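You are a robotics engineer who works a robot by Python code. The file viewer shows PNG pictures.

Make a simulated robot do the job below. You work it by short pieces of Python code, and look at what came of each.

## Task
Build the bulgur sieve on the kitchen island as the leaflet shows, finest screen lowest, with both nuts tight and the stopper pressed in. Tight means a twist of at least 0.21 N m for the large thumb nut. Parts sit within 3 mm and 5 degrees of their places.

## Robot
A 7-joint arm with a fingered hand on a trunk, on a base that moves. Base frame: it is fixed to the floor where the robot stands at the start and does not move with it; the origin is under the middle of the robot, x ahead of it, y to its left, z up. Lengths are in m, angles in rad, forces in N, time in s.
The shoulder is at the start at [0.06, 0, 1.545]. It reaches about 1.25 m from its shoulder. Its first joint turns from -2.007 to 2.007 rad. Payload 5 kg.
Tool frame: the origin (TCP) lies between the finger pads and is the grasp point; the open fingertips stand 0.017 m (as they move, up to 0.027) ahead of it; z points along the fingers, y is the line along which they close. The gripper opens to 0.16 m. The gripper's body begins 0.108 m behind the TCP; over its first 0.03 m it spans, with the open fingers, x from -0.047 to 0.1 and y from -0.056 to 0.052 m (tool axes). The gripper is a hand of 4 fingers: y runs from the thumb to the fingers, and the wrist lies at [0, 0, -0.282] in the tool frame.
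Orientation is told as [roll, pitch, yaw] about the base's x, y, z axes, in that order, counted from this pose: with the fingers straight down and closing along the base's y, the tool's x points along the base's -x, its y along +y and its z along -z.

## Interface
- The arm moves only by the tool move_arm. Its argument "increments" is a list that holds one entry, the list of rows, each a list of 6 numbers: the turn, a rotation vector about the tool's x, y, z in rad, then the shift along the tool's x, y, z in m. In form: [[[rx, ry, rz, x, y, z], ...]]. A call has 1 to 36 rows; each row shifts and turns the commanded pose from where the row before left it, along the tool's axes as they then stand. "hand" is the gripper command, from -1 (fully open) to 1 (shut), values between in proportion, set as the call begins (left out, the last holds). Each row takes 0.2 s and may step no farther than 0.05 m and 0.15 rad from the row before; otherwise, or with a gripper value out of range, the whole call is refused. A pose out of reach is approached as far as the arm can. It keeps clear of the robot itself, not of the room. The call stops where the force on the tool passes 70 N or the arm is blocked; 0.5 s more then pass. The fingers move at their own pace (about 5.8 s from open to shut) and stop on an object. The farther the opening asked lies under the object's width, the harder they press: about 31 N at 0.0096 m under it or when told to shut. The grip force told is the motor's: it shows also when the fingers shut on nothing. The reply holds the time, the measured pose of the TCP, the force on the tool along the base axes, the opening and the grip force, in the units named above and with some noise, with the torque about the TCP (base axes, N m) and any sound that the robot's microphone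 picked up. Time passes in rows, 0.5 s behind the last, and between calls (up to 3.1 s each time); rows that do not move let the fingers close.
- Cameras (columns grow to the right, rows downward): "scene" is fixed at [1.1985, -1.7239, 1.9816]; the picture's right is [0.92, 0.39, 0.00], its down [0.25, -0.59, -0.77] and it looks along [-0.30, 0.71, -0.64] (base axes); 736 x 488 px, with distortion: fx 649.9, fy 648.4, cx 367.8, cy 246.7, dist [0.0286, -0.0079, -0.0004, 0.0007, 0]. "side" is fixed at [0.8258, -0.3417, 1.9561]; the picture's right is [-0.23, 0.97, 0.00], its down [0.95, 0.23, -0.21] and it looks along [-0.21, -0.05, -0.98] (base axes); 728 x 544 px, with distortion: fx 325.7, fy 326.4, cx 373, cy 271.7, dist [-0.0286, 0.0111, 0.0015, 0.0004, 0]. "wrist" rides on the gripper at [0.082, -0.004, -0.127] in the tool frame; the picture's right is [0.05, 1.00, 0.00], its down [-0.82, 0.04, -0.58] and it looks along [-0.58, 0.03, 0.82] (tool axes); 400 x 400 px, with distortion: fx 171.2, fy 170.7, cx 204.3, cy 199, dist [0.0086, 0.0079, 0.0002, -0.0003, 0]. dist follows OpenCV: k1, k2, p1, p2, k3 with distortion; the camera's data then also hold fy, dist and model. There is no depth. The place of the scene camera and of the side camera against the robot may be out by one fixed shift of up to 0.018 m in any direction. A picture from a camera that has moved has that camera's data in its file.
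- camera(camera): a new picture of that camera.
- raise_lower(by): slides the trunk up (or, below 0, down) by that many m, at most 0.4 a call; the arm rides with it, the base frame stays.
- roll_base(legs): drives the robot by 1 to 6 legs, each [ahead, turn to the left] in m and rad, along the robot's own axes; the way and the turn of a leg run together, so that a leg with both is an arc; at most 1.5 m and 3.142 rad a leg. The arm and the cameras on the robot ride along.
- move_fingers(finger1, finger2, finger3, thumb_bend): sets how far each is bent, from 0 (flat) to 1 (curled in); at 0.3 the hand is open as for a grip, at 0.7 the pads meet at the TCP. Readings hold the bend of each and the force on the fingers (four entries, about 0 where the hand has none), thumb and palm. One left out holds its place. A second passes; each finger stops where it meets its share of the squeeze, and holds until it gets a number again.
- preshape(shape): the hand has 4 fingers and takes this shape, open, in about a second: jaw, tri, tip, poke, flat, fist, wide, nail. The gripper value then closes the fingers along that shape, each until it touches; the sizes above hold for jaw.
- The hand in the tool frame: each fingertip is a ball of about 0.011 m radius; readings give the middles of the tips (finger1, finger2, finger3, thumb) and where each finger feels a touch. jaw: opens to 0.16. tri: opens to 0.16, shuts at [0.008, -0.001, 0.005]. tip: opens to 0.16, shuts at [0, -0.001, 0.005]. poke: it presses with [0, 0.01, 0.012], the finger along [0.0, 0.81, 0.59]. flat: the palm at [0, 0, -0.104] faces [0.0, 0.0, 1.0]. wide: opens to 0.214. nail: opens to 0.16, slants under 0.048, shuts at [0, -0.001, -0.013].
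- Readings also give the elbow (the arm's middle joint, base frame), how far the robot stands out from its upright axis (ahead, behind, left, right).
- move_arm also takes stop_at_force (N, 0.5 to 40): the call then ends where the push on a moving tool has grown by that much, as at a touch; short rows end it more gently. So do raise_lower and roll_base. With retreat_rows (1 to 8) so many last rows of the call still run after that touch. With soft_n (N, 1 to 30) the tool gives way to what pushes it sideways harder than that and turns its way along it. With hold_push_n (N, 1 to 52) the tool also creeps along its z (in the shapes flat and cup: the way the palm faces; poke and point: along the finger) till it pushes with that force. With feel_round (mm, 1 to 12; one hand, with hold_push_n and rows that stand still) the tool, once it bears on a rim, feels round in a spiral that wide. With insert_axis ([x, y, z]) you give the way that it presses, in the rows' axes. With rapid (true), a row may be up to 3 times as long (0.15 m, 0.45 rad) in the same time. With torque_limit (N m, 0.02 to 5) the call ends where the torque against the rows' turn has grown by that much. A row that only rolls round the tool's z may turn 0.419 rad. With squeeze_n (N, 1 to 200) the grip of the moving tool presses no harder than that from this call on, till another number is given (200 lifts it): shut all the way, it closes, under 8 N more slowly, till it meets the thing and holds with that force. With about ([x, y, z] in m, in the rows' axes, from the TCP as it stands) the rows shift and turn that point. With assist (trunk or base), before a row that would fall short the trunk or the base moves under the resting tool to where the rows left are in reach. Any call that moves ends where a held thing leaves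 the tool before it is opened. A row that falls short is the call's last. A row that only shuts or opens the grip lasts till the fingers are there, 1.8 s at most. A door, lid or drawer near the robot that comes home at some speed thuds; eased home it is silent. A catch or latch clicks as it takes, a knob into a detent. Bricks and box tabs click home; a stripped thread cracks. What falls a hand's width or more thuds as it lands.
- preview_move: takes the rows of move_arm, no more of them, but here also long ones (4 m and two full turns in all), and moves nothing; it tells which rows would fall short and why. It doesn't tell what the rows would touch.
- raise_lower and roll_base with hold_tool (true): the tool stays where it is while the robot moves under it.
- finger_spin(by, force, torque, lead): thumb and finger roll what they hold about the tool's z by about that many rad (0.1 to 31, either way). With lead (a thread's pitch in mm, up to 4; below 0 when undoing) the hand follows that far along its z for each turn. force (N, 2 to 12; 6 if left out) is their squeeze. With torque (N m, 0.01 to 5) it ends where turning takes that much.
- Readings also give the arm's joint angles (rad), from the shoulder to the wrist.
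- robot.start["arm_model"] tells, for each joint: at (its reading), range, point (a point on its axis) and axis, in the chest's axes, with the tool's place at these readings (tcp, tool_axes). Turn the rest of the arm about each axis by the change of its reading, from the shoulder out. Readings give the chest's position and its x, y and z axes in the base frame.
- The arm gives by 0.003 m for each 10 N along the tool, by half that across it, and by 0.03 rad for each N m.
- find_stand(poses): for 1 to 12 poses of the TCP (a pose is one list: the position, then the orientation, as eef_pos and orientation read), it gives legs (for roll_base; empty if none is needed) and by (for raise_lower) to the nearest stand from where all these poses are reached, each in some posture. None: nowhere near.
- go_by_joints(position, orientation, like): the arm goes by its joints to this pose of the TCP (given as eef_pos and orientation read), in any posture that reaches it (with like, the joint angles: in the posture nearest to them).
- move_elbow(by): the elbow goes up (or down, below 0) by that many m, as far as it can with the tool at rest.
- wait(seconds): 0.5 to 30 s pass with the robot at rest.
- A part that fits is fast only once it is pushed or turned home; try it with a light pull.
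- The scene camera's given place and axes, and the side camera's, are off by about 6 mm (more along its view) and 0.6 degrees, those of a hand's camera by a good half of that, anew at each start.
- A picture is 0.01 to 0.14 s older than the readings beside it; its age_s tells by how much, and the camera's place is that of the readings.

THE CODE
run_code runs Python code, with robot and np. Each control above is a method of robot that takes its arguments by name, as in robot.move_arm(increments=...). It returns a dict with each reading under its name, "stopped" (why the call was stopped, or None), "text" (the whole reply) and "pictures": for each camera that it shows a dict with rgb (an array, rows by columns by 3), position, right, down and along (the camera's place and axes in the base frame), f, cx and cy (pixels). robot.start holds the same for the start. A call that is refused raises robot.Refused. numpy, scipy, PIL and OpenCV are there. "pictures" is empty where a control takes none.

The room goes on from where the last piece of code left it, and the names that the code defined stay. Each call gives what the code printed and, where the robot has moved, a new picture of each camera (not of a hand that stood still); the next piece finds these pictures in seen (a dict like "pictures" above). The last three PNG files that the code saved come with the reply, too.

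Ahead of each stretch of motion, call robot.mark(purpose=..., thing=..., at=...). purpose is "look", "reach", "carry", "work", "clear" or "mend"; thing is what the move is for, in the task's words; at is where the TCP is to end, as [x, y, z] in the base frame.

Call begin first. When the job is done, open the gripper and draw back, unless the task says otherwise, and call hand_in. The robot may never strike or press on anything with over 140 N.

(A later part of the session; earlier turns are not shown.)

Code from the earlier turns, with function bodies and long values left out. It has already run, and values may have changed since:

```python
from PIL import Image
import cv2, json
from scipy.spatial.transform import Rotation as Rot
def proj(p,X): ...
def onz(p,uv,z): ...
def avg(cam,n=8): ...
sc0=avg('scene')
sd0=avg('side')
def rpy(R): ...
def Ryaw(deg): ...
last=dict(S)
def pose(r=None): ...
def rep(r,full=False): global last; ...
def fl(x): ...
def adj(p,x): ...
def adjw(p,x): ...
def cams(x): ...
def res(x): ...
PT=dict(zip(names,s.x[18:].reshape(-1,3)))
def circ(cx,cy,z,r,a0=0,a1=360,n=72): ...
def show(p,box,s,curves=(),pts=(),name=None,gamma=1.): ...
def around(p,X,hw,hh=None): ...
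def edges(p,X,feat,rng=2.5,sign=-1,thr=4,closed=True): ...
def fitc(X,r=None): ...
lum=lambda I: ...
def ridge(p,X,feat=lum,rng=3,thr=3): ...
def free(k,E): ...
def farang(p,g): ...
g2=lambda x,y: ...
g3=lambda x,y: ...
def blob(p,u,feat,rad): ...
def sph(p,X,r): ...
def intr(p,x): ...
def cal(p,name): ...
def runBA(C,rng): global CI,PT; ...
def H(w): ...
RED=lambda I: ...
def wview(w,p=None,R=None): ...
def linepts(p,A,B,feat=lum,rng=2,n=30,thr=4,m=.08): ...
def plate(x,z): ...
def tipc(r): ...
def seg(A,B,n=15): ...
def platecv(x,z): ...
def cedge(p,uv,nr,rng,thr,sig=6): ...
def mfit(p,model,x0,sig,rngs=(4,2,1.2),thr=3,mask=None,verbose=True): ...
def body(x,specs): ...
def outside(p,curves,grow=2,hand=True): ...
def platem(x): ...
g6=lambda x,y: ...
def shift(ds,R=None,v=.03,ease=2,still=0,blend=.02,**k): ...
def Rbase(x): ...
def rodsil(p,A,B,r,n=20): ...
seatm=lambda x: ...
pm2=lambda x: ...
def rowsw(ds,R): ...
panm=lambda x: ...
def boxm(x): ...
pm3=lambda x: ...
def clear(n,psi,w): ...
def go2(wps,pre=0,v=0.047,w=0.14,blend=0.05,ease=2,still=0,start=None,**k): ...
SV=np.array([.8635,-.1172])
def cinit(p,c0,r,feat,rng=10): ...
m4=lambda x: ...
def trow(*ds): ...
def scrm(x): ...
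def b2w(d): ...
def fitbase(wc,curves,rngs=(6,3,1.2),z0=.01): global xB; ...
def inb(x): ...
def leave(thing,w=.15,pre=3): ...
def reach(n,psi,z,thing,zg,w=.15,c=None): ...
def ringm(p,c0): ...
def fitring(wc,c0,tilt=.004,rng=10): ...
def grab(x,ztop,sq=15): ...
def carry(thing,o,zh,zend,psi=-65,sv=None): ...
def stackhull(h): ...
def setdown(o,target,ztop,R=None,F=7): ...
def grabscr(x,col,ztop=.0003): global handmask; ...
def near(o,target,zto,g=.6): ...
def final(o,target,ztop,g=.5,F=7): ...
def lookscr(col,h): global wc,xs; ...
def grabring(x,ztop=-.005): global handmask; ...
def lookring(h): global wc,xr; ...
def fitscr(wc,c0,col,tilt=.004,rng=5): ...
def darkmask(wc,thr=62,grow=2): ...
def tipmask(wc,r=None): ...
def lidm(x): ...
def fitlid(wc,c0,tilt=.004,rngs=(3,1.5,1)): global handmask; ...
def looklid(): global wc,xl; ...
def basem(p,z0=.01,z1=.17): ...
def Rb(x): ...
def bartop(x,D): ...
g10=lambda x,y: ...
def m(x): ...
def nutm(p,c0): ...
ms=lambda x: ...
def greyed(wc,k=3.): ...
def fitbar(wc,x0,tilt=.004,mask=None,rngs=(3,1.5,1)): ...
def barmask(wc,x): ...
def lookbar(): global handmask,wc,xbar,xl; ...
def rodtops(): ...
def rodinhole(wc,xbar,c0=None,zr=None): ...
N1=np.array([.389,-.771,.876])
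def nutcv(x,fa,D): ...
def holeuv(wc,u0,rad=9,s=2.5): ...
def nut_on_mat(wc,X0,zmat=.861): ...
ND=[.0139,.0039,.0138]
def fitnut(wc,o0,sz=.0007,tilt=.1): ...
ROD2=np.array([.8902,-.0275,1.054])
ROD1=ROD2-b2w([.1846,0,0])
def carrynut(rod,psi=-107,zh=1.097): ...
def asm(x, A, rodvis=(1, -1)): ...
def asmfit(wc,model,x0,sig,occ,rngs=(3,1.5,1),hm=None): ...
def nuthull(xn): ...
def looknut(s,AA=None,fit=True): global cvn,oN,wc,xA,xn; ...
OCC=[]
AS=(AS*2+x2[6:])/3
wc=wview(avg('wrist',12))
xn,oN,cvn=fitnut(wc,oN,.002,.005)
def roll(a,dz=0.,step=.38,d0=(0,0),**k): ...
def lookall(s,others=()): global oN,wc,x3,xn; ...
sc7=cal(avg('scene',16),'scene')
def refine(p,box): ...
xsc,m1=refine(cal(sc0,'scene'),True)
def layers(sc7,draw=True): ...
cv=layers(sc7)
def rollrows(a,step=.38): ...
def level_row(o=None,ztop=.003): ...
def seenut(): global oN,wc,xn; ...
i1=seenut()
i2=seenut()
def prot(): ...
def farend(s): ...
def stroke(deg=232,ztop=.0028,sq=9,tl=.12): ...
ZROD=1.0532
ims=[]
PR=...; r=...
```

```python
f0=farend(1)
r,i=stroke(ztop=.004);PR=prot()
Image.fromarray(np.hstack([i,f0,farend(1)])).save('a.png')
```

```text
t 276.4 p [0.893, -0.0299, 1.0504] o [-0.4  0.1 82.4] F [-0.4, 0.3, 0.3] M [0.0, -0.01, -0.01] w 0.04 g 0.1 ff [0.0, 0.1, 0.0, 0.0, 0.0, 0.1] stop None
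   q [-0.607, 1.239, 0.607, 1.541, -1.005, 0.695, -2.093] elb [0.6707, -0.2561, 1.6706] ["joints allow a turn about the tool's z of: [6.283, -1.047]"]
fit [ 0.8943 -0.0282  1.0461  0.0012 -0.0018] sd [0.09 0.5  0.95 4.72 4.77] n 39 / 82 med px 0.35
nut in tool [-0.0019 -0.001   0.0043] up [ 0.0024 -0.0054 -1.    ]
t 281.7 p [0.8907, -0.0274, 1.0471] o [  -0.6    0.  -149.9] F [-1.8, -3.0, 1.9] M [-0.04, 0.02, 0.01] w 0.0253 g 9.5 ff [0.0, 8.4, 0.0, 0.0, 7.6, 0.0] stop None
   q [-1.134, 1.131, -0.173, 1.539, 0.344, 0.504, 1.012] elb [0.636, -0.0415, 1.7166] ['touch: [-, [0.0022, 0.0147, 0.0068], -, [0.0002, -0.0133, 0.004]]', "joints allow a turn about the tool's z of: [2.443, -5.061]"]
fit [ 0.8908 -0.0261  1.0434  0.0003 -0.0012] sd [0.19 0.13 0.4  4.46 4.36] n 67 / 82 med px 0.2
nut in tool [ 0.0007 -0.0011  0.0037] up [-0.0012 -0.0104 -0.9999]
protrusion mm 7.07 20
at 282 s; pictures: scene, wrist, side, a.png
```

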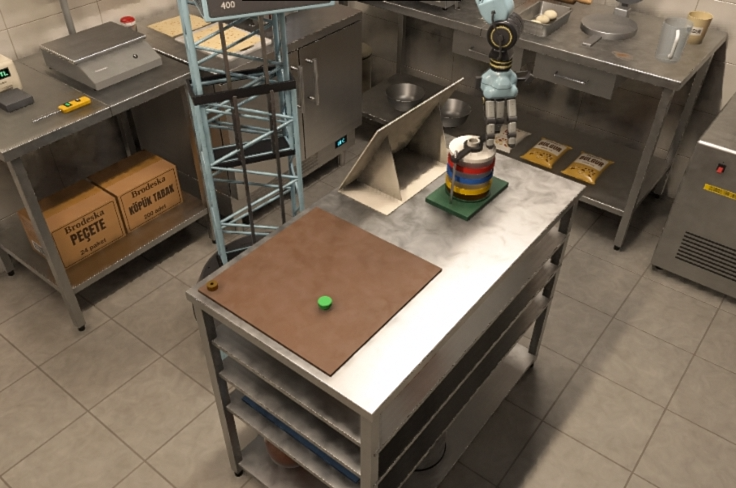

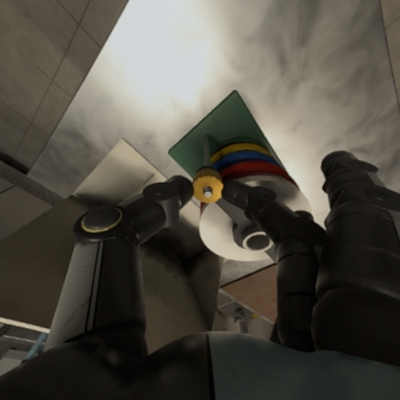

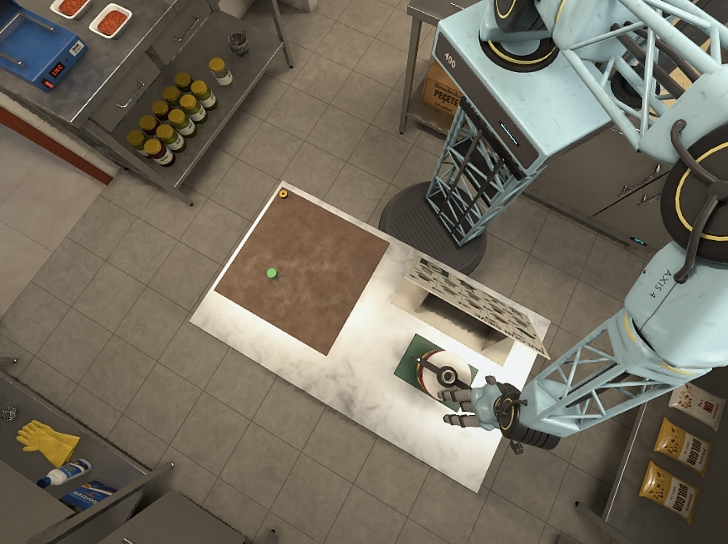

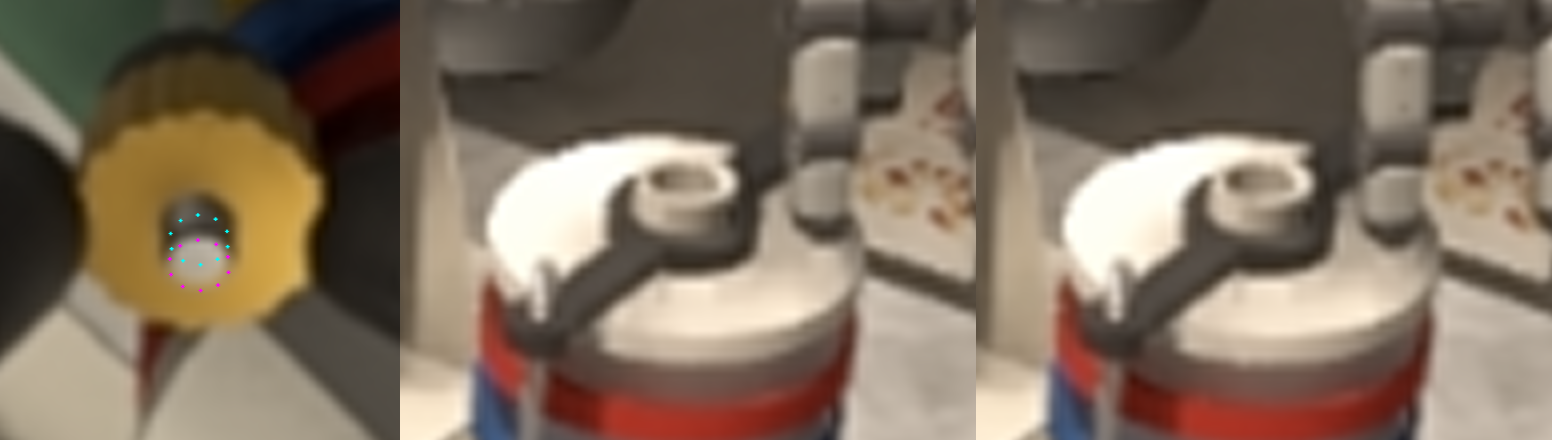

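```python
def stroke(deg=232,ztop=.0028,sq=9,tl=.12,lift=.002,back=None):
    r=rep(robot.move_arm(increments=[[[0.]*6,[0.]*6,[0,0,0,0,0,-lift]]+rollrows(-np.radians(back or deg))],hand=H(.04)));assert r['stopped'] is None
    seenut();p_,R_=pose();X=onz(wc,proj(wc,xn[:3]),ZROD-PR)[0];o=R_.T@(X-p_);print('o',o);assert np.abs(o[:2]).max()<.006
    r=rep(robot.move_arm(increments=[[level_row(o,ztop)]+[[0.]*6]*4+rollrows(np.radians(deg))],hand=1,squeeze_n=sq,hold_push_n=1.5,torque_limit=tl))
    return r,seenut()
r,i=stroke(ztop=.004);PR=prot()
Image.fromarray(np.hstack([i,f0,farend(1)])).save('a.png')
```

```text
t 286.4 p [0.8922, -0.0273, 1.0501] o [ 0.2 -0.2 82.3] F [-0.2, 0.0, 0.1] M [-0.02, -0.05, -0.06] w 0.0401 g 0.0 ff [0.0, 0.0, 0.0, 0.0, 0.0, 0.0] stop None
   q [-0.604, 1.243, 0.616, 1.538, -1.0, 0.703, -2.096] elb [0.6708, -0.2577, 1.6683] ["joints allow a turn about the tool's z of: [6.283, -1.047]"]
fit [ 0.8939 -0.0294  1.0465  0.0014  0.0002] sd [0.07 0.39 0.76 4.76 4.78] n 43 / 82 med px 0.33
nut in tool [ 0.0019 -0.002   0.0036] up [-0.0027  0.0036 -1.    ]
o [ 0.0016 -0.002   0.004 ]
t 291.9 p [0.8918, -0.0292, 1.0476] o [  -0.2   -0.1 -149.8] F [-2.5, 2.2, 1.1] M [0.04, 0.0, 0.05] w 0.0234 g 9.1 ff [0.0, 7.3, 0.0, 0.0, 9.7, 0.1] stop None
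   q [-1.138, 1.133, -0.175, 1.534, 0.337, 0.51, 1.019] elb [0.6362, -0.0385, 1.7152] ['touch: [-, [-0.0009, 0.0139, 0.0055], -, [0.0014, -0.0141, 0.0061]]', "joints allow a turn about the tool's z of: [2.443, -5.061]"]
fit [ 0.891  -0.028   1.0436  0.0004 -0.0019] sd [0.2  0.15 0.43 4.53 4.33] n 62 / 82 med px 0.17
nut in tool [-0.     -0.0014  0.004 ] up [-0.0038 -0.0047 -1.    ]
protrusion mm 7.72 20
at 292 s; pictures: scene, wrist, side, a.png
```

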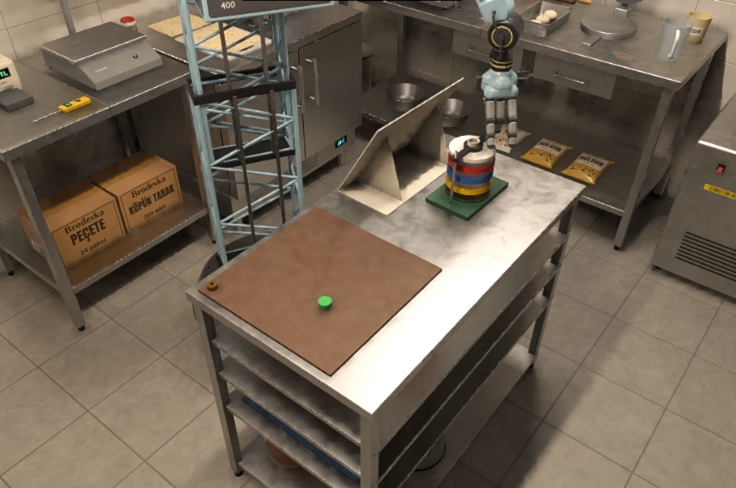

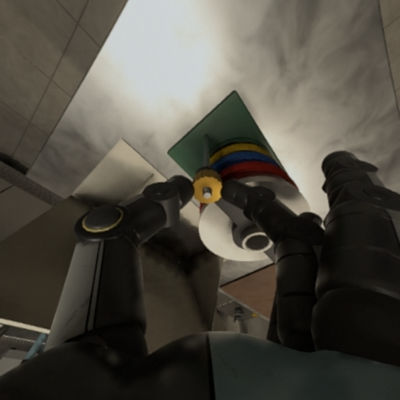

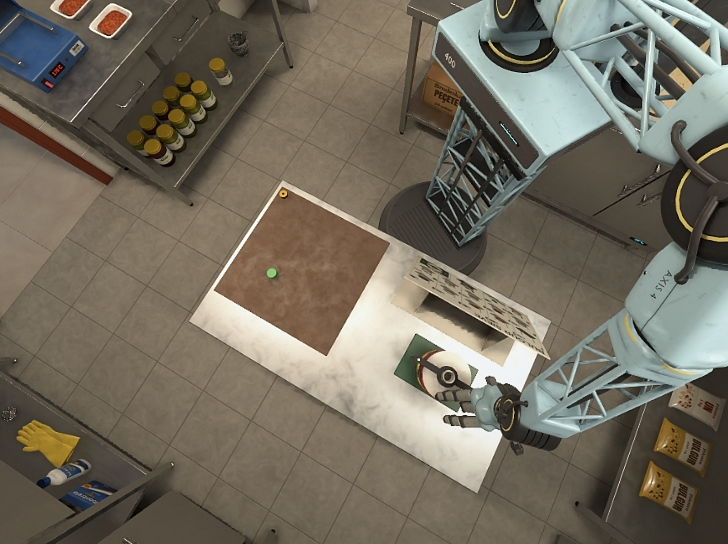

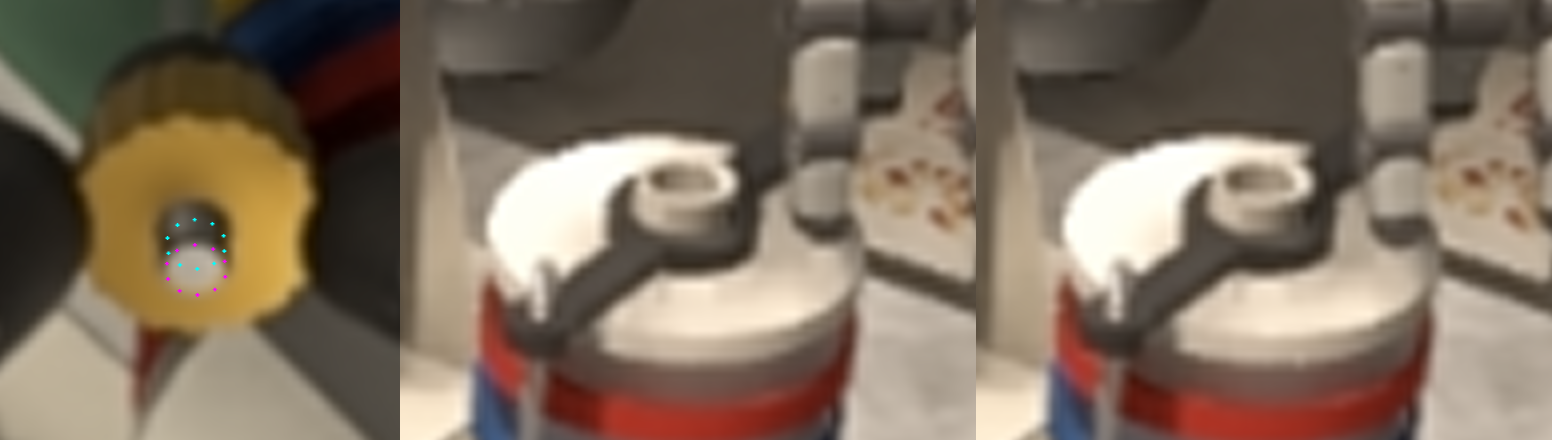

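```python
def yawdeg(): return np.degrees(last['orientation'][2])
def short(y0=-60,y1=-150,ztop=.001,sq=15,tl=.15):
    cur=(yawdeg()-y1+60)%360+y1-60
    r=rep(robot.move_arm(increments=[[[0.]*6]*3+rollrows(-np.radians(y0-cur))],hand=H(.038)));assert r['stopped'] is None
    seenut();p_,R_=pose();X=onz(wc,proj(wc,xn[:3]),(ZROD-PR+xn[2])/2)[0];o=R_.T@(X-p_);print('o',o);assert np.abs(o[:2]).max()<.006
    r=rep(robot.move_arm(increments=[[level_row(o,ztop)]+[[0.]*6]*5+rollrows(np.radians(y0-y1),.2)+[[0.]*6]*3],hand=1,squeeze_n=sq,torque_limit=tl))
    return r,seenut()
ZROD=1.0525
r,i=short();PR=prot()
Image.fromarray(np.hstack([i,f0,farend(1)])).save('a.png')
```

```text
t 295.0 p [0.8927, -0.028, 1.0481] o [  0.1  -0.2 -59.5] F [0.7, -0.5, -0.1] M [0.02, 0.0, 0.0] w 0.039 g 0.1 ff [0.0, 0.0, 0.0, 0.0, 0.1, 0.0] stop None
   q [-0.925, 1.129, 0.136, 1.536, -0.264, 0.494, -0.106] elb [0.6533, -0.1248, 1.7176] ["joints allow a turn about the tool's z of: [4.014, -3.491]"]
fit [ 0.8968 -0.0262  1.0408  0.0004  0.0004] sd [0.33 0.39 0.82 4.91 4.9 ] n 22 / 82 med px 0.42
nut in tool [-0.0005  0.0044  0.0073] up [-0.0046  0.0011 -1.    ]
o [0.0007 0.0043 0.0053]
t 299.1 p [0.8962, -0.0303, 1.0437] o [   0.2   -0.1 -150.1] F [-2.8, -8.8, 0.3] M [-0.07, -0.01, 0.05] w 0.022 g 14.8 ff [0.0, 16.5, 0.1, 0.0, 10.5, 0.1] stop None
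   q [-1.14, 1.145, -0.176, 1.522, 0.328, 0.503, 1.035] elb [0.6342, -0.0391, 1.7077] ['mean force: [-2.35, -8.19, 0.05]', 'touch: [-, [0.0002, 0.011, 0.0073], -, [-0.0002, -0.0156, 0.0036]]', "joints allow a turn about the tool's z of: [2.443, -5.061]"]
fit [ 0.8905 -0.0281  1.0438  0.0015 -0.0029] sd [0.22 0.17 0.45 4.52 4.35] n 65 / 82 med px 0.25
nut in tool [-0.0038 -0.0047 -0.0001] up [-0.0042  0.0039 -1.    ]
protrusion mm 8.0 20
at 299 s; pictures: scene, wrist, side, a.png
```

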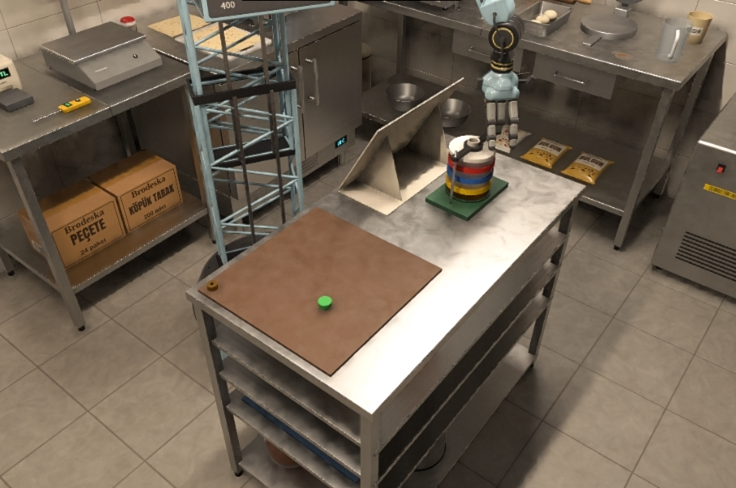

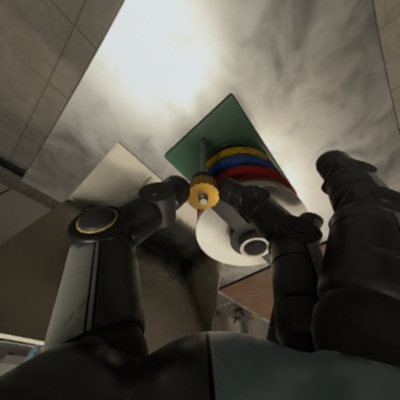

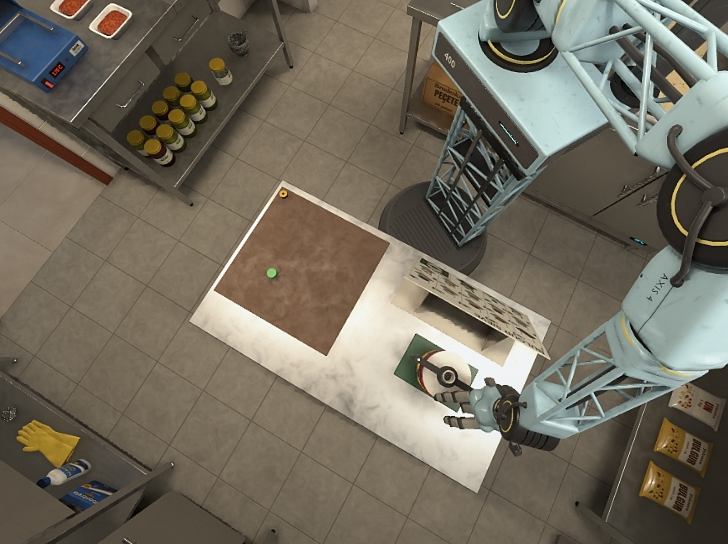

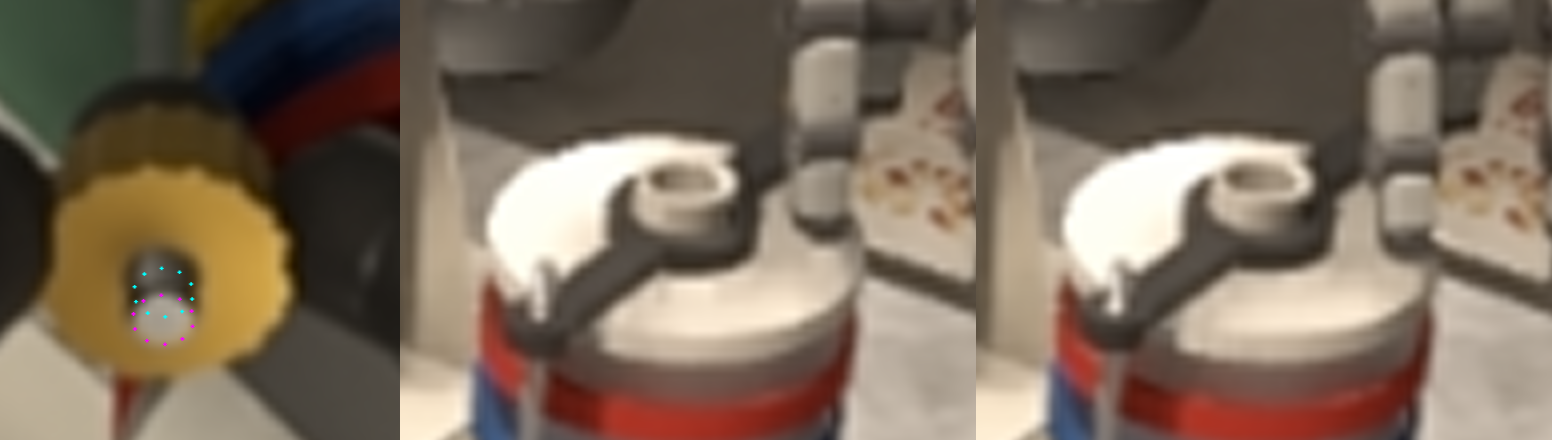

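```python
NW=np.array([.8917,-.0279])
def seenut():
    global wc,xn,oN,NQ
    wc=wview(avg('wrist',8));p_,R_=pose();c0=np.r_[NW,ZROD-PR];fa=farang(wc,c0);best=None
    mm=lambda x:[nutcv(np.r_[x,0,0],fa,ND)[k] for k in(0,2)]
    for dx,dy in[(0,0),(.002,0),(-.002,0),(0,.002),(0,-.002)]:
        x,E=mfit(wc,mm,c0+[dx,dy,0],[.003,.003,.001],rngs=(2.5,1.5,1),verbose=False)
        if best is None or len(E)>best[1]: best=(x,len(E))
    xn=np.r_[best[0],0,0];NQ=best[1];oN=R_.T@(xn[:3]-p_);print('nut',xn[:3],'in tool',oN,'n',NQ,'/66')
    return show(wc,(183,162,233,217),8,[circ(*xn[:3],.0139,n=16)],gamma=.9)
def short(y0=-60,y1=-150,ztop=.001,sq=15,tl=.15,pre=(0,0,0)):
    cur=(yawdeg()-y1+60)%360+y1-60
    r=rep(robot.move_arm(increments=[[[0.,0.,0.]+fl(pre)]+[[0.]*6]*2+rollrows(-np.radians(y0-cur))],hand=H(.038)));assert r['stopped'] is None
    i0=seenut();o=oN.copy();assert np.abs(o[:2]-[0,-.0015]).max()<.0035 and NQ>30
    r=rep(robot.move_arm(increments=[[level_row(o,ztop)]+[[0.]*6]*5+rollrows(np.radians(y0-y1),.2)+[[0.]*6]*3],hand=1,squeeze_n=sq,torque_limit=tl))
    return r,np.hstack([i0,seenut()])
r,i=short(pre=(-.0035,-.0035,-.001));PR=prot()
Image.fromarray(np.hstack([i,farend(1)])).save('a.png')
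```

```text
t 301.6 p [0.8917, -0.025, 1.0448] o [ -0.1  -0.1 -59.5] F [0.1, -0.3, 0.5] M [-0.02, 0.02, -0.01] w 0.0391 g 0.0 ff [0.1, 0.0, 0.1, 0.0, 0.0, 0.1] stop None
   q [-0.929, 1.134, 0.138, 1.531, -0.272, 0.494, -0.094] elb [0.6535, -0.1195, 1.7139] ["joints allow a turn about the tool's z of: [4.014, -3.491]"]
nut [ 0.8896 -0.0304  1.0442] in tool [-0.0036 -0.0045  0.0006] n 62 /66
Traceback (most recent call last):
  File "code83", line 18, in <module>
    r,i=short(pre=(-.0035,-.0035,-.001));PR=prot()
        ~~~~~^^^^^^^^^^^^^^^^^^^^^^^^^^^
  File "code83", line 15, in short
    i0=seenut();o=oN.copy();assert np.abs(o[:2]-[0,-.0015]).max()<.0035 and NQ>30
                                   ^^^^^^^^^^^^^^^^^^^^^^^^^^^^^^^^^^^^^^^^^^^^^^
AssertionError
at 302 s; pictures: scene, wrist, side
```

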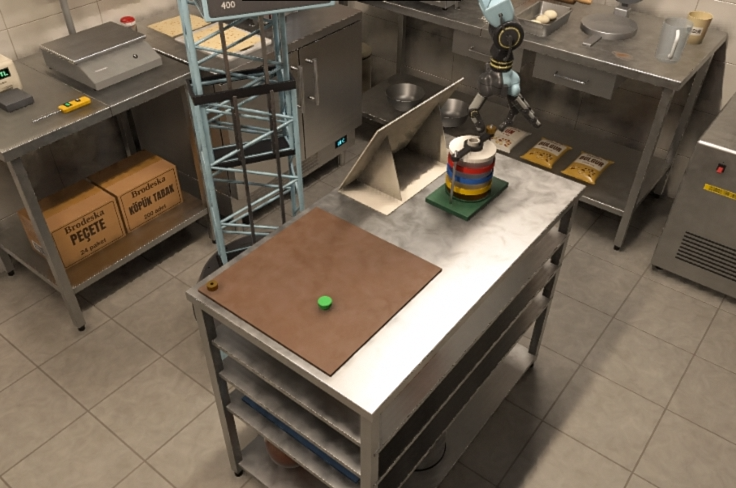

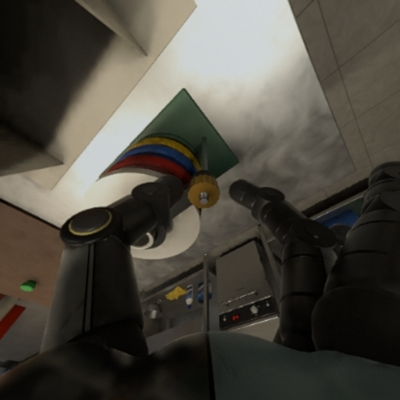

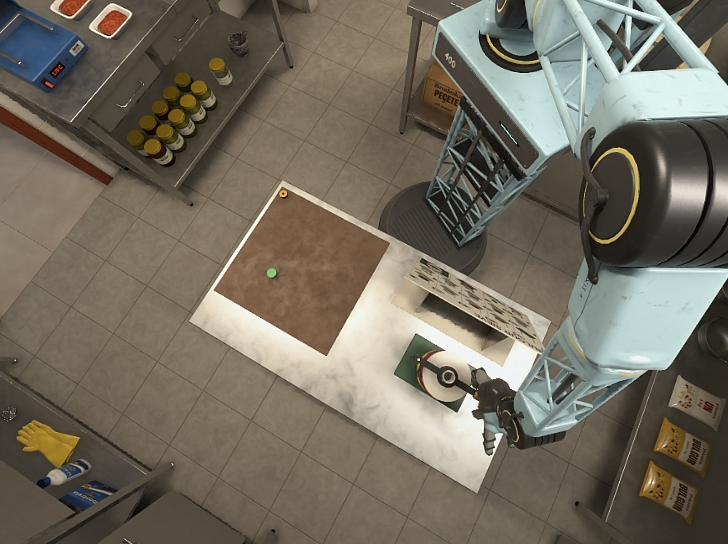

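```python
def fwd(deg=90,ztop=.001,sq=15,tl=.15):
    r=rep(robot.move_arm(increments=[[level_row(oN,ztop)]+[[0.]*6]*5+rollrows(np.radians(deg),.2)+[[0.]*6]*3],hand=1,squeeze_n=sq,torque_limit=tl))
    return r,seenut()
NW=np.array([.8905,-.0288])
r,i=fwd();PR=prot()
Image.fromarray(np.hstack([i,f0,farend(1)])).save('a.png')
```

```text
t 305.3 p [0.8908, -0.0292, 1.0451] o [  -0.1    0.1 -149.8] F [-0.9, -1.4, -0.1] M [0.01, 0.01, 0.07] w 0.0234 g 15.0 ff [0.0, 13.4, 0.1, 0.0, 13.6, 0.0] stop None
   q [-1.134, 1.136, -0.168, 1.538, 0.325, 0.496, 1.028] elb [0.6342, -0.0414, 1.7135] ['mean force: [-1.48, -0.77, -0.2]', 'touch: [-, [0.0018, 0.0137, 0.0064], -, [0.0001, -0.014, 0.0038]]', "joints allow a turn about the tool's z of: [2.443, -5.061]"]
nut [ 0.8905 -0.0272  1.044 ] in tool [ 0.0008 -0.0018  0.0011] n 58 /66
protrusion mm 8.53 20
at 305 s; pictures: scene, wrist, side, a.png
```

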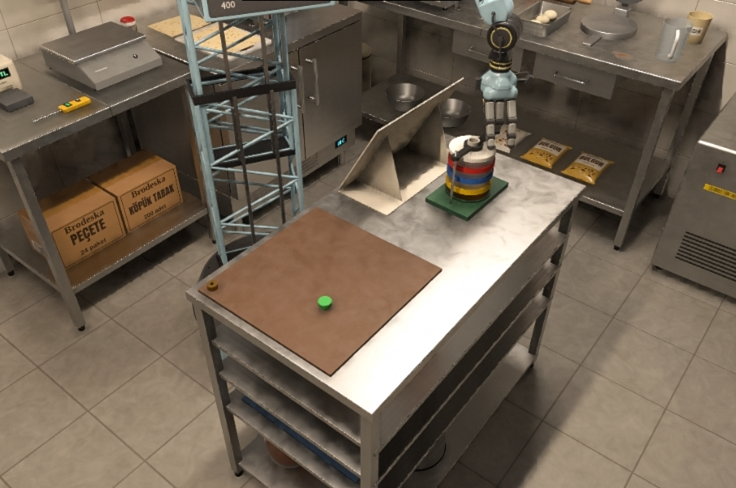

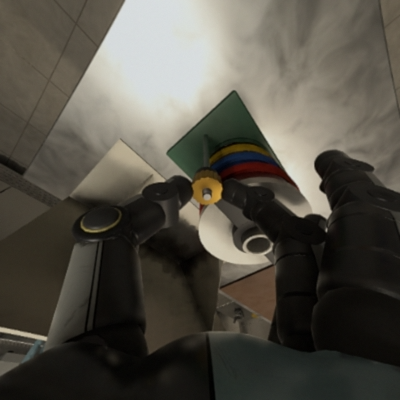

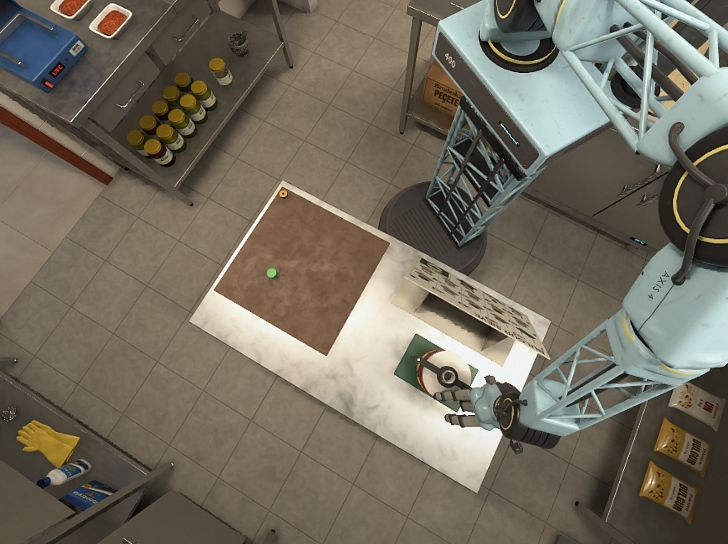

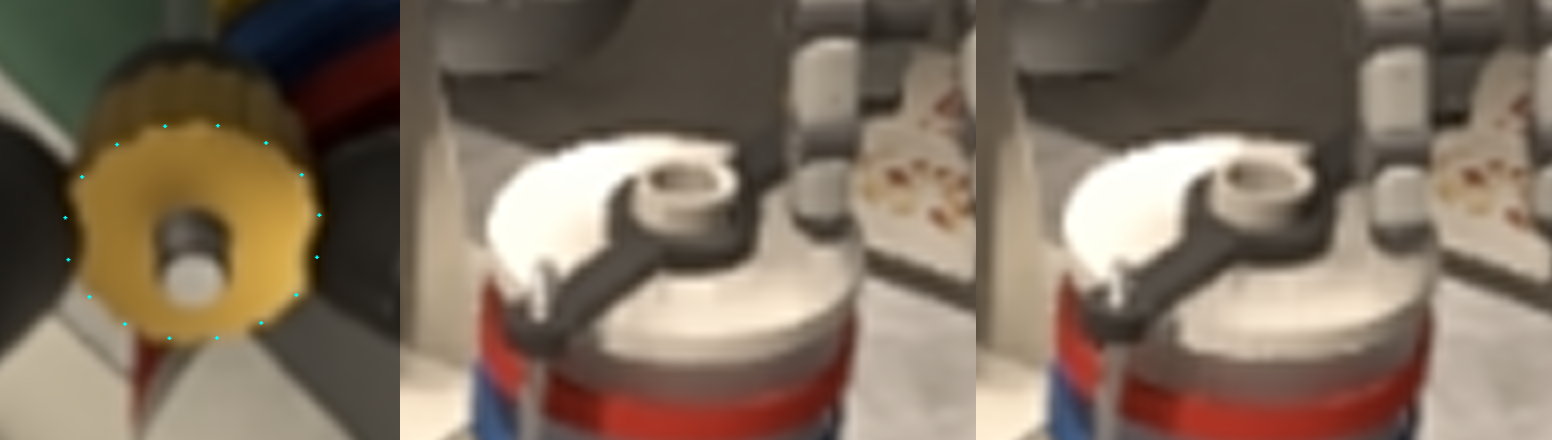

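```python
def lift(f,ref=None):
    ref=f0 if ref is None else ref;out=[]
    for (x0,y0,x1,y1) in[(165,262,215,305),(215,325,330,375)]:
        A=ref.astype(np.float32).mean(2);B=f.astype(np.float32).mean(2)
        s=cv2.matchTemplate(B[y0-25:y1+25,x0:x1],A[y0:y1,x0:x1],cv2.TM_CCOEFF_NORMED)[:,0];out.append(round((25-s.argmax())/8*2.85/.87,1))
    print('lift mm: bar arm, lid front',out);return out
lift(farend(1))
robot.mark(purpose='mend',thing='first thumb nut',at=fl(pose()[0]))
r=rep(robot.move_arm(increments=[rollrows(-np.radians(92),.25)]));f1=farend(1);lift(f1)
Image.fromarray(np.hstack([f0,f1])).save('a.png')
```

```text
lift mm: bar arm, lid front [np.float64(4.1), np.float64(2.0)]
t 307.3 p [0.8918, -0.0301, 1.0454] o [  0.   -0.2 -57.5] F [2.2, -0.8, 0.3] M [-0.01, 0.0, -0.01] w 0.0234 g 15.2 ff [0.0, 15.3, 0.0, 0.0, 13.6, 0.0] stop None
   q [-0.918, 1.134, 0.147, 1.534, -0.291, 0.494, -0.117] elb [0.6578, -0.1287, 1.7142] ['touch: [-, [0.002, 0.0143, 0.0064], -, [0.0009, -0.014, 0.0031]]', "joints allow a turn about the tool's z of: [4.014, -3.491]"]
lift mm: bar arm, lid front [np.float64(1.6), np.float64(0.0)]
at 307 s; pictures: scene, wrist, side, a.png
```

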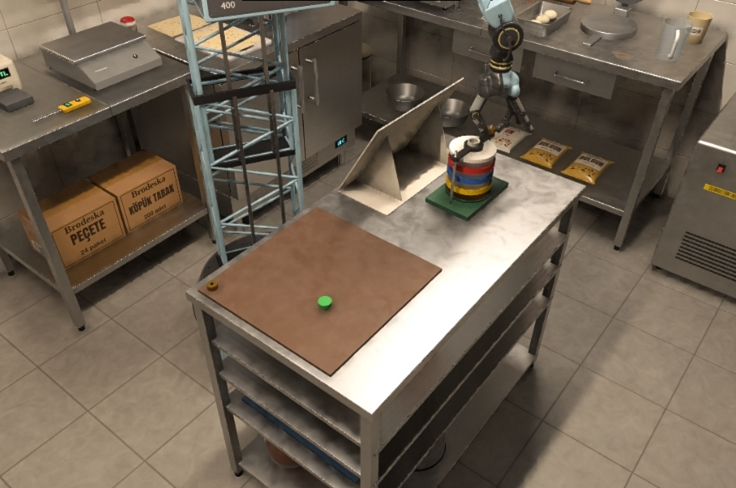

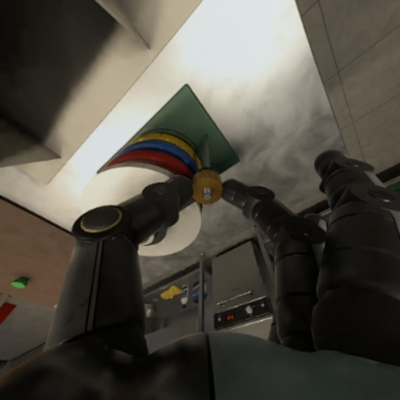

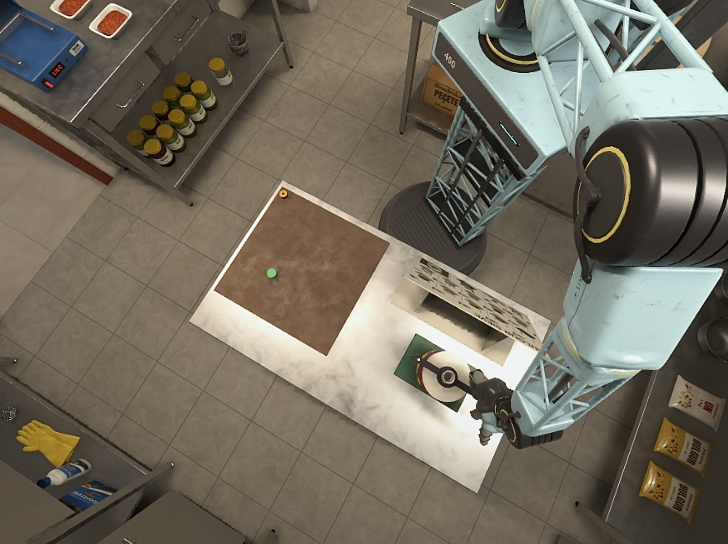

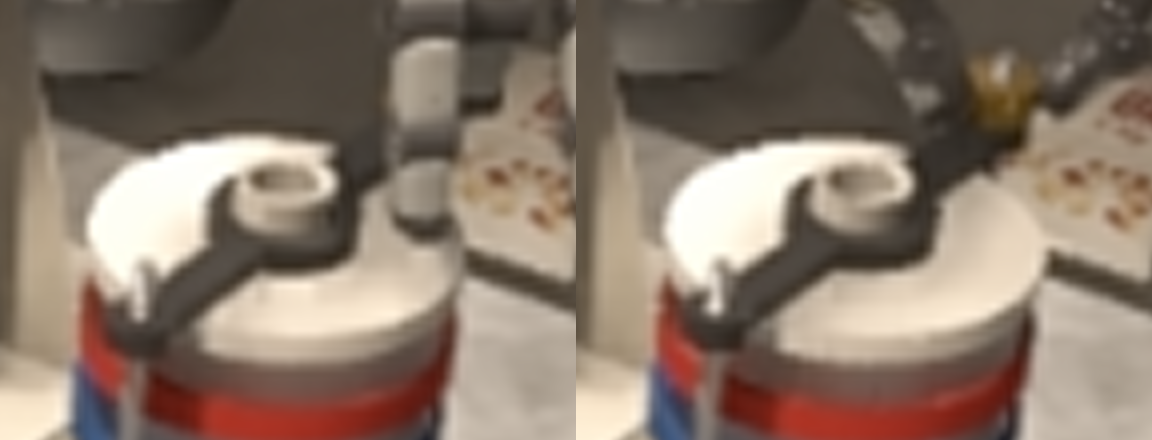

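```python
print(pose())
print(last['text'])
```

```text
(array([ 0.8918, -0.0301,  1.0454]), array([[-0.5369,  0.8436,  0.0016],
       [ 0.8436,  0.5369, -0.0025],
       [-0.003 ,  0.    , -1.    ]]))
clock: 307.3
eef_pos: [0.8918, -0.0301, 1.0454]
orientation: [0.0, -0.003, -1.004]
force: [2.2, -0.8, 0.3]
moment: [-0.01, 0.0, -0.01]
grip_width: 0.0234
grasp_force: 15.2
shape: tip
bend: [0.27, 0.65, 0.17, 0.64]
finger forces: [0.0, 15.3, 0.0, 0.0, 13.6, 0.0]
fingertips: [[0.0306, 0.0949, 0.0045], [0.0005, 0.0209, 0.0063], [-0.0303, 0.1059, 0.0001], [-0.0001, -0.0236, 0.0043]]
touch: [-, [0.002, 0.0143, 0.0064], -, [0.0009, -0.014, 0.0031]]
joint angles: [-0.918, 1.134, 0.147, 1.534, -0.291, 0.494, -0.117]
elbow: [0.6578, -0.1287, 1.7142]
joints allow a turn about the tool's z of: [4.014, -3.491]
trunk travel left (down, up): [-0.896, 0.094]
robot x, y, heading: [0.1485, -0.1497, -0.787]
stands out: [0.504, 0.31, 0.726, 0.35]
chest position: [0.1482, -0.1491, 1.5403]
chest axes: [[0.7042, -0.71, -0.0004], [0.71, 0.7042, -0.0002], [0.0005, -0.0002, 1.0]]
at 307 s; pictures: none, as the robot has not moved
```

```python
print(N1 if 'N1' in globals() else None, ROD1, ROD2, OCC, AS, ND, SV)
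Image.fromarray(avg('scene')['rgb'].astype(np.uint8)).save('a.png');Image.fromarray(avg('side')['rgb'].astype(np.uint8)).save('b.png');show(wview(avg('wrist')),(0,0,400,400),2,name='c.png');
```

```text
[ 0.389 -0.771  0.876] [ 0.8362 -0.204   1.054 ] [ 0.8902 -0.0275  1.054 ] [] [ 0.1827 -0.0008  0.0005  0.161  -0.0011  0.0013  0.0001  0.1737] [0.0139, 0.0039, 0.0138] [ 0.8635 -0.1172]
at 307 s; pictures: a.png, b.png, c.png
```

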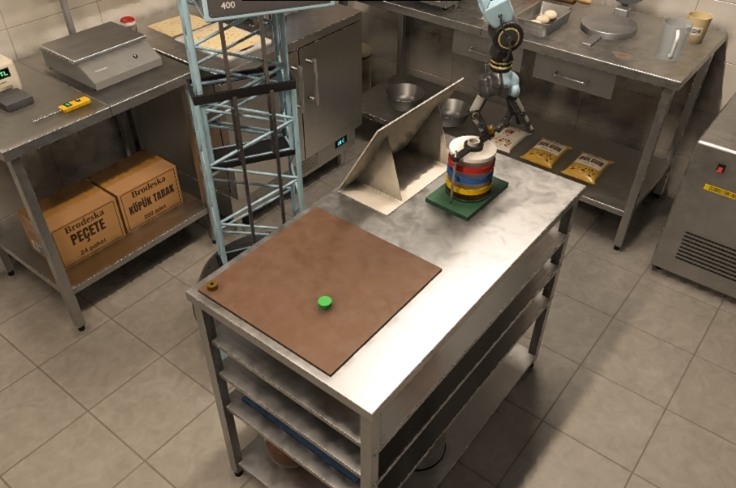

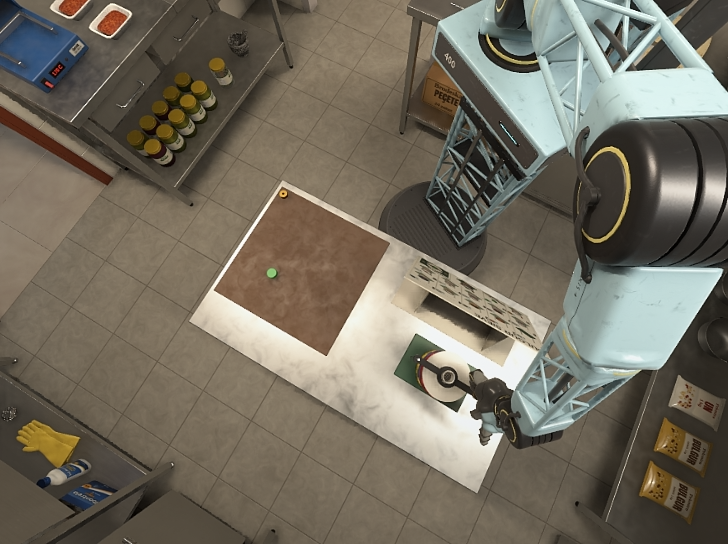

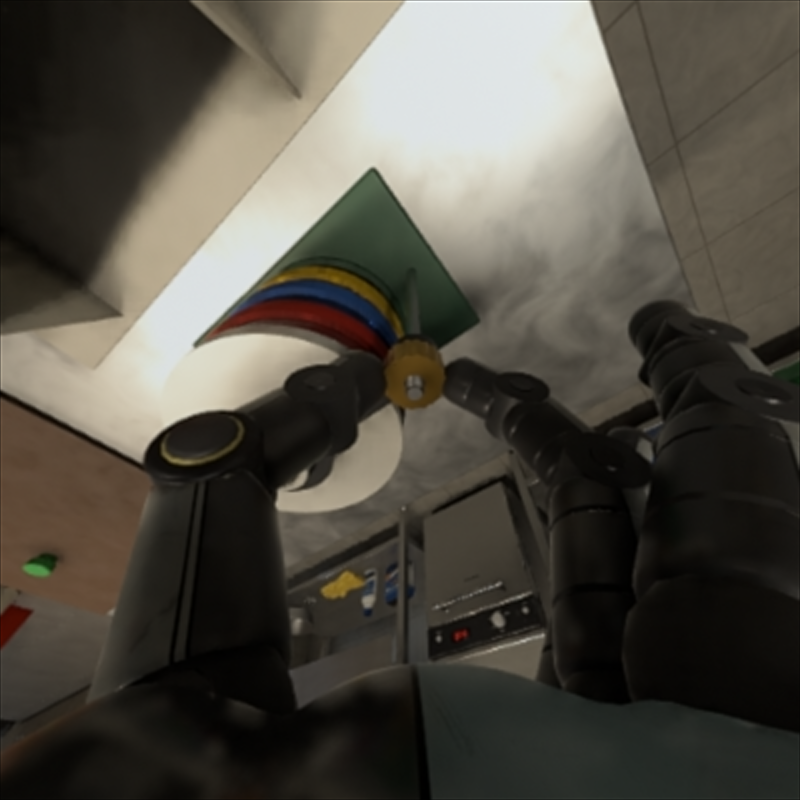

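```python
r=leave('first thumb nut',w=.042,pre=2)
r=reach(None,-130,.90,'second thumb nut',.879,w=.042,c=N1)
wc=wview(avg('wrist',12));show(wc,(100,80,320,300),4,[circ(*N1,.014)],name='a.png',gamma=.8);
```

```text
t 309.2 p [0.8907, -0.0303, 1.0437] o [ -0.3  -0.2 -57.9] F [-0.3, -0.2, 0.6] M [0.04, 0.01, -0.02] w 0.0426 g 0.2 ff [0.0, 0.0, 0.0, 0.0, 0.0, 0.0] stop None
   q [-0.918, 1.136, 0.145, 1.534, -0.29, 0.497, -0.115] elb [0.6578, -0.1287, 1.7142] ['mean force: [0.7, -0.09, 0.53]', "joints allow a turn about the tool's z of: [4.014, -3.491]"]
t 315.2 p [0.393, -0.7694, 0.8933] o [  -0.3    0.5 -129.8] F [0.2, -0.6, 0.1] M [-0.03, 0.02, -0.02] w 0.0426 g 0.0 ff [0.0, 0.0, 0.0, 0.1, 0.1, 0.0] stop None
   q [0.485, 1.323, 0.047, 1.649, -0.222, 0.182, -0.347] elb [0.3346, -0.6618, 1.6216] ["joints allow a turn about the tool's z of: [4.538, -3.491]"]
at 315 s; pictures: scene, wrist, side, a.png
```

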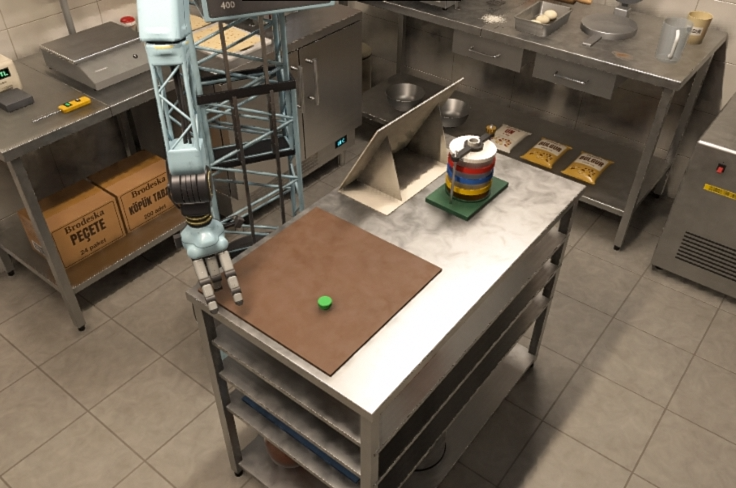

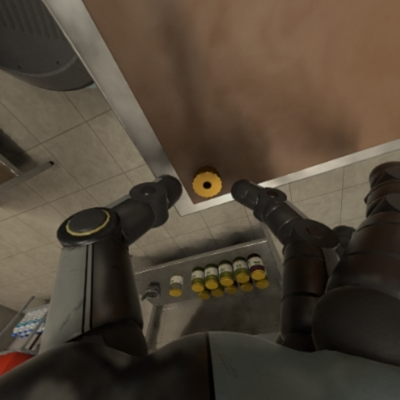

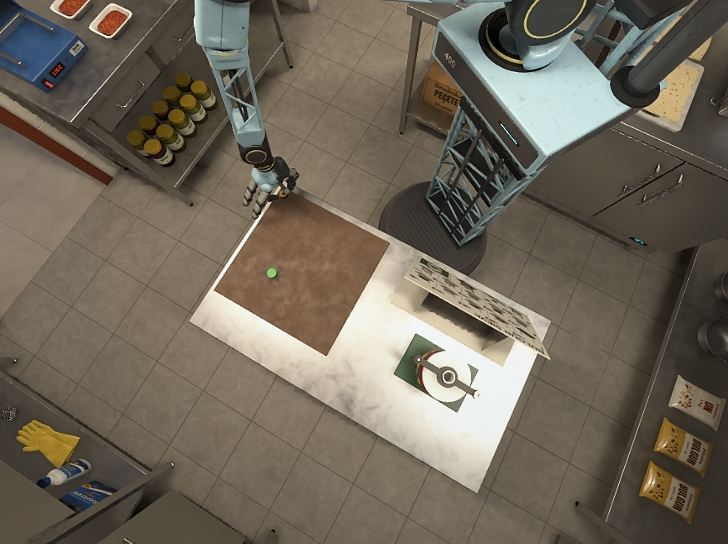

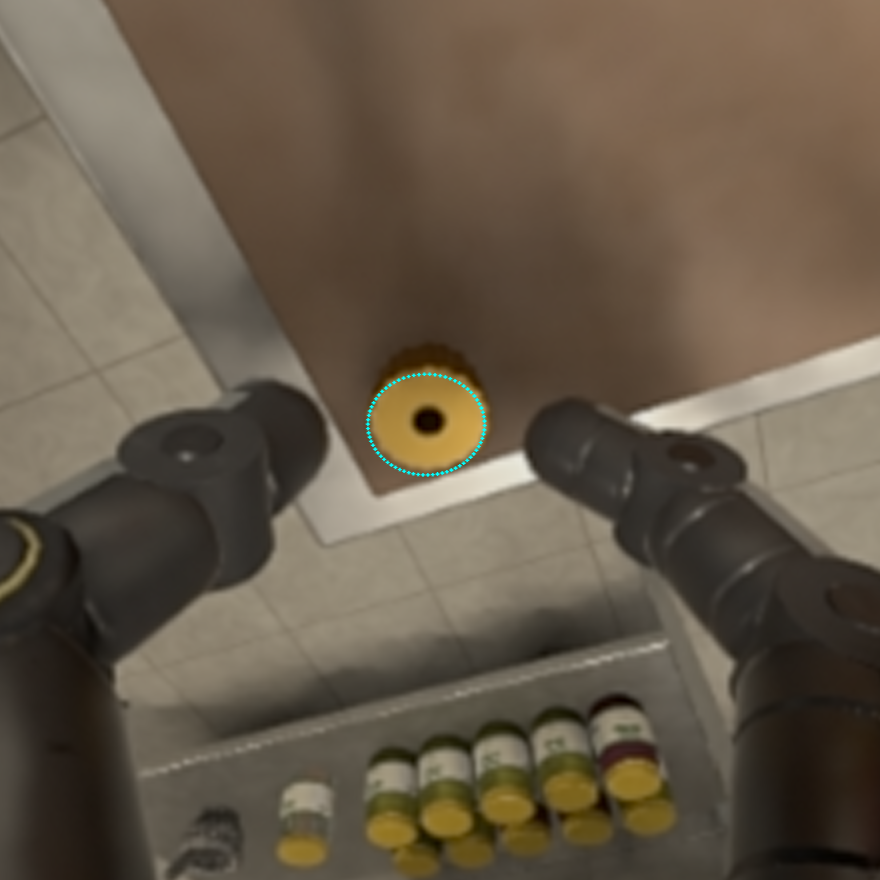

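```python
X,cv=nut_on_mat(wc,N1);show(wc,(170,150,245,215),10,cv,name='a.png',gamma=.8)
f=farend(1);lift(f);Image.fromarray(np.hstack([f0,f])).save('b.png')
print(last['text'])
```

```text
fit [ 0.3901 -0.7705  0.0139  0.0039  0.014 ] sd [0.09 0.12 0.06 0.08 0.27] n 82 / 82 med px 0.1
in tool [-0.0029 -0.0014  0.0183]
lift mm: bar arm, lid front [np.float64(2.5), np.float64(0.0)]
clock: 315.2
eef_pos: [0.393, -0.7694, 0.8933]
orientation: [-0.006, 0.009, -2.266]
force: [0.2, -0.6, 0.1]
moment: [-0.03, 0.02, -0.02]
grip_width: 0.0426
grasp_force: 0.0
shape: tip
bend: [0.02, 0.59, 0.02, 0.59]
finger forces: [0.0, 0.0, 0.0, 0.1, 0.1, 0.0]
fingertips: [[0.0298, 0.1242, -0.0149], [0.0001, 0.0318, 0.0062], [-0.0299, 0.1254, -0.015], [-0.0008, -0.0346, 0.0044]]
joint angles: [0.485, 1.323, 0.047, 1.649, -0.222, 0.182, -0.347]
elbow: [0.3346, -0.6618, 1.6216]
joints allow a turn about the tool's z of: [4.538, -3.491]
trunk travel left (down, up): [-0.896, 0.094]
robot x, y, heading: [0.1484, -0.1496, -0.787]
stands out: [0.756, 0.31, 0.35, 0.35]
chest position: [0.1478, -0.1496, 1.5406]
chest axes: [[0.7041, -0.7101, -0.0001], [0.7101, 0.7041, 0.0001], [0.0, -0.0001, 1.0]]
at 315 s; pictures: a.png, b.png
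```

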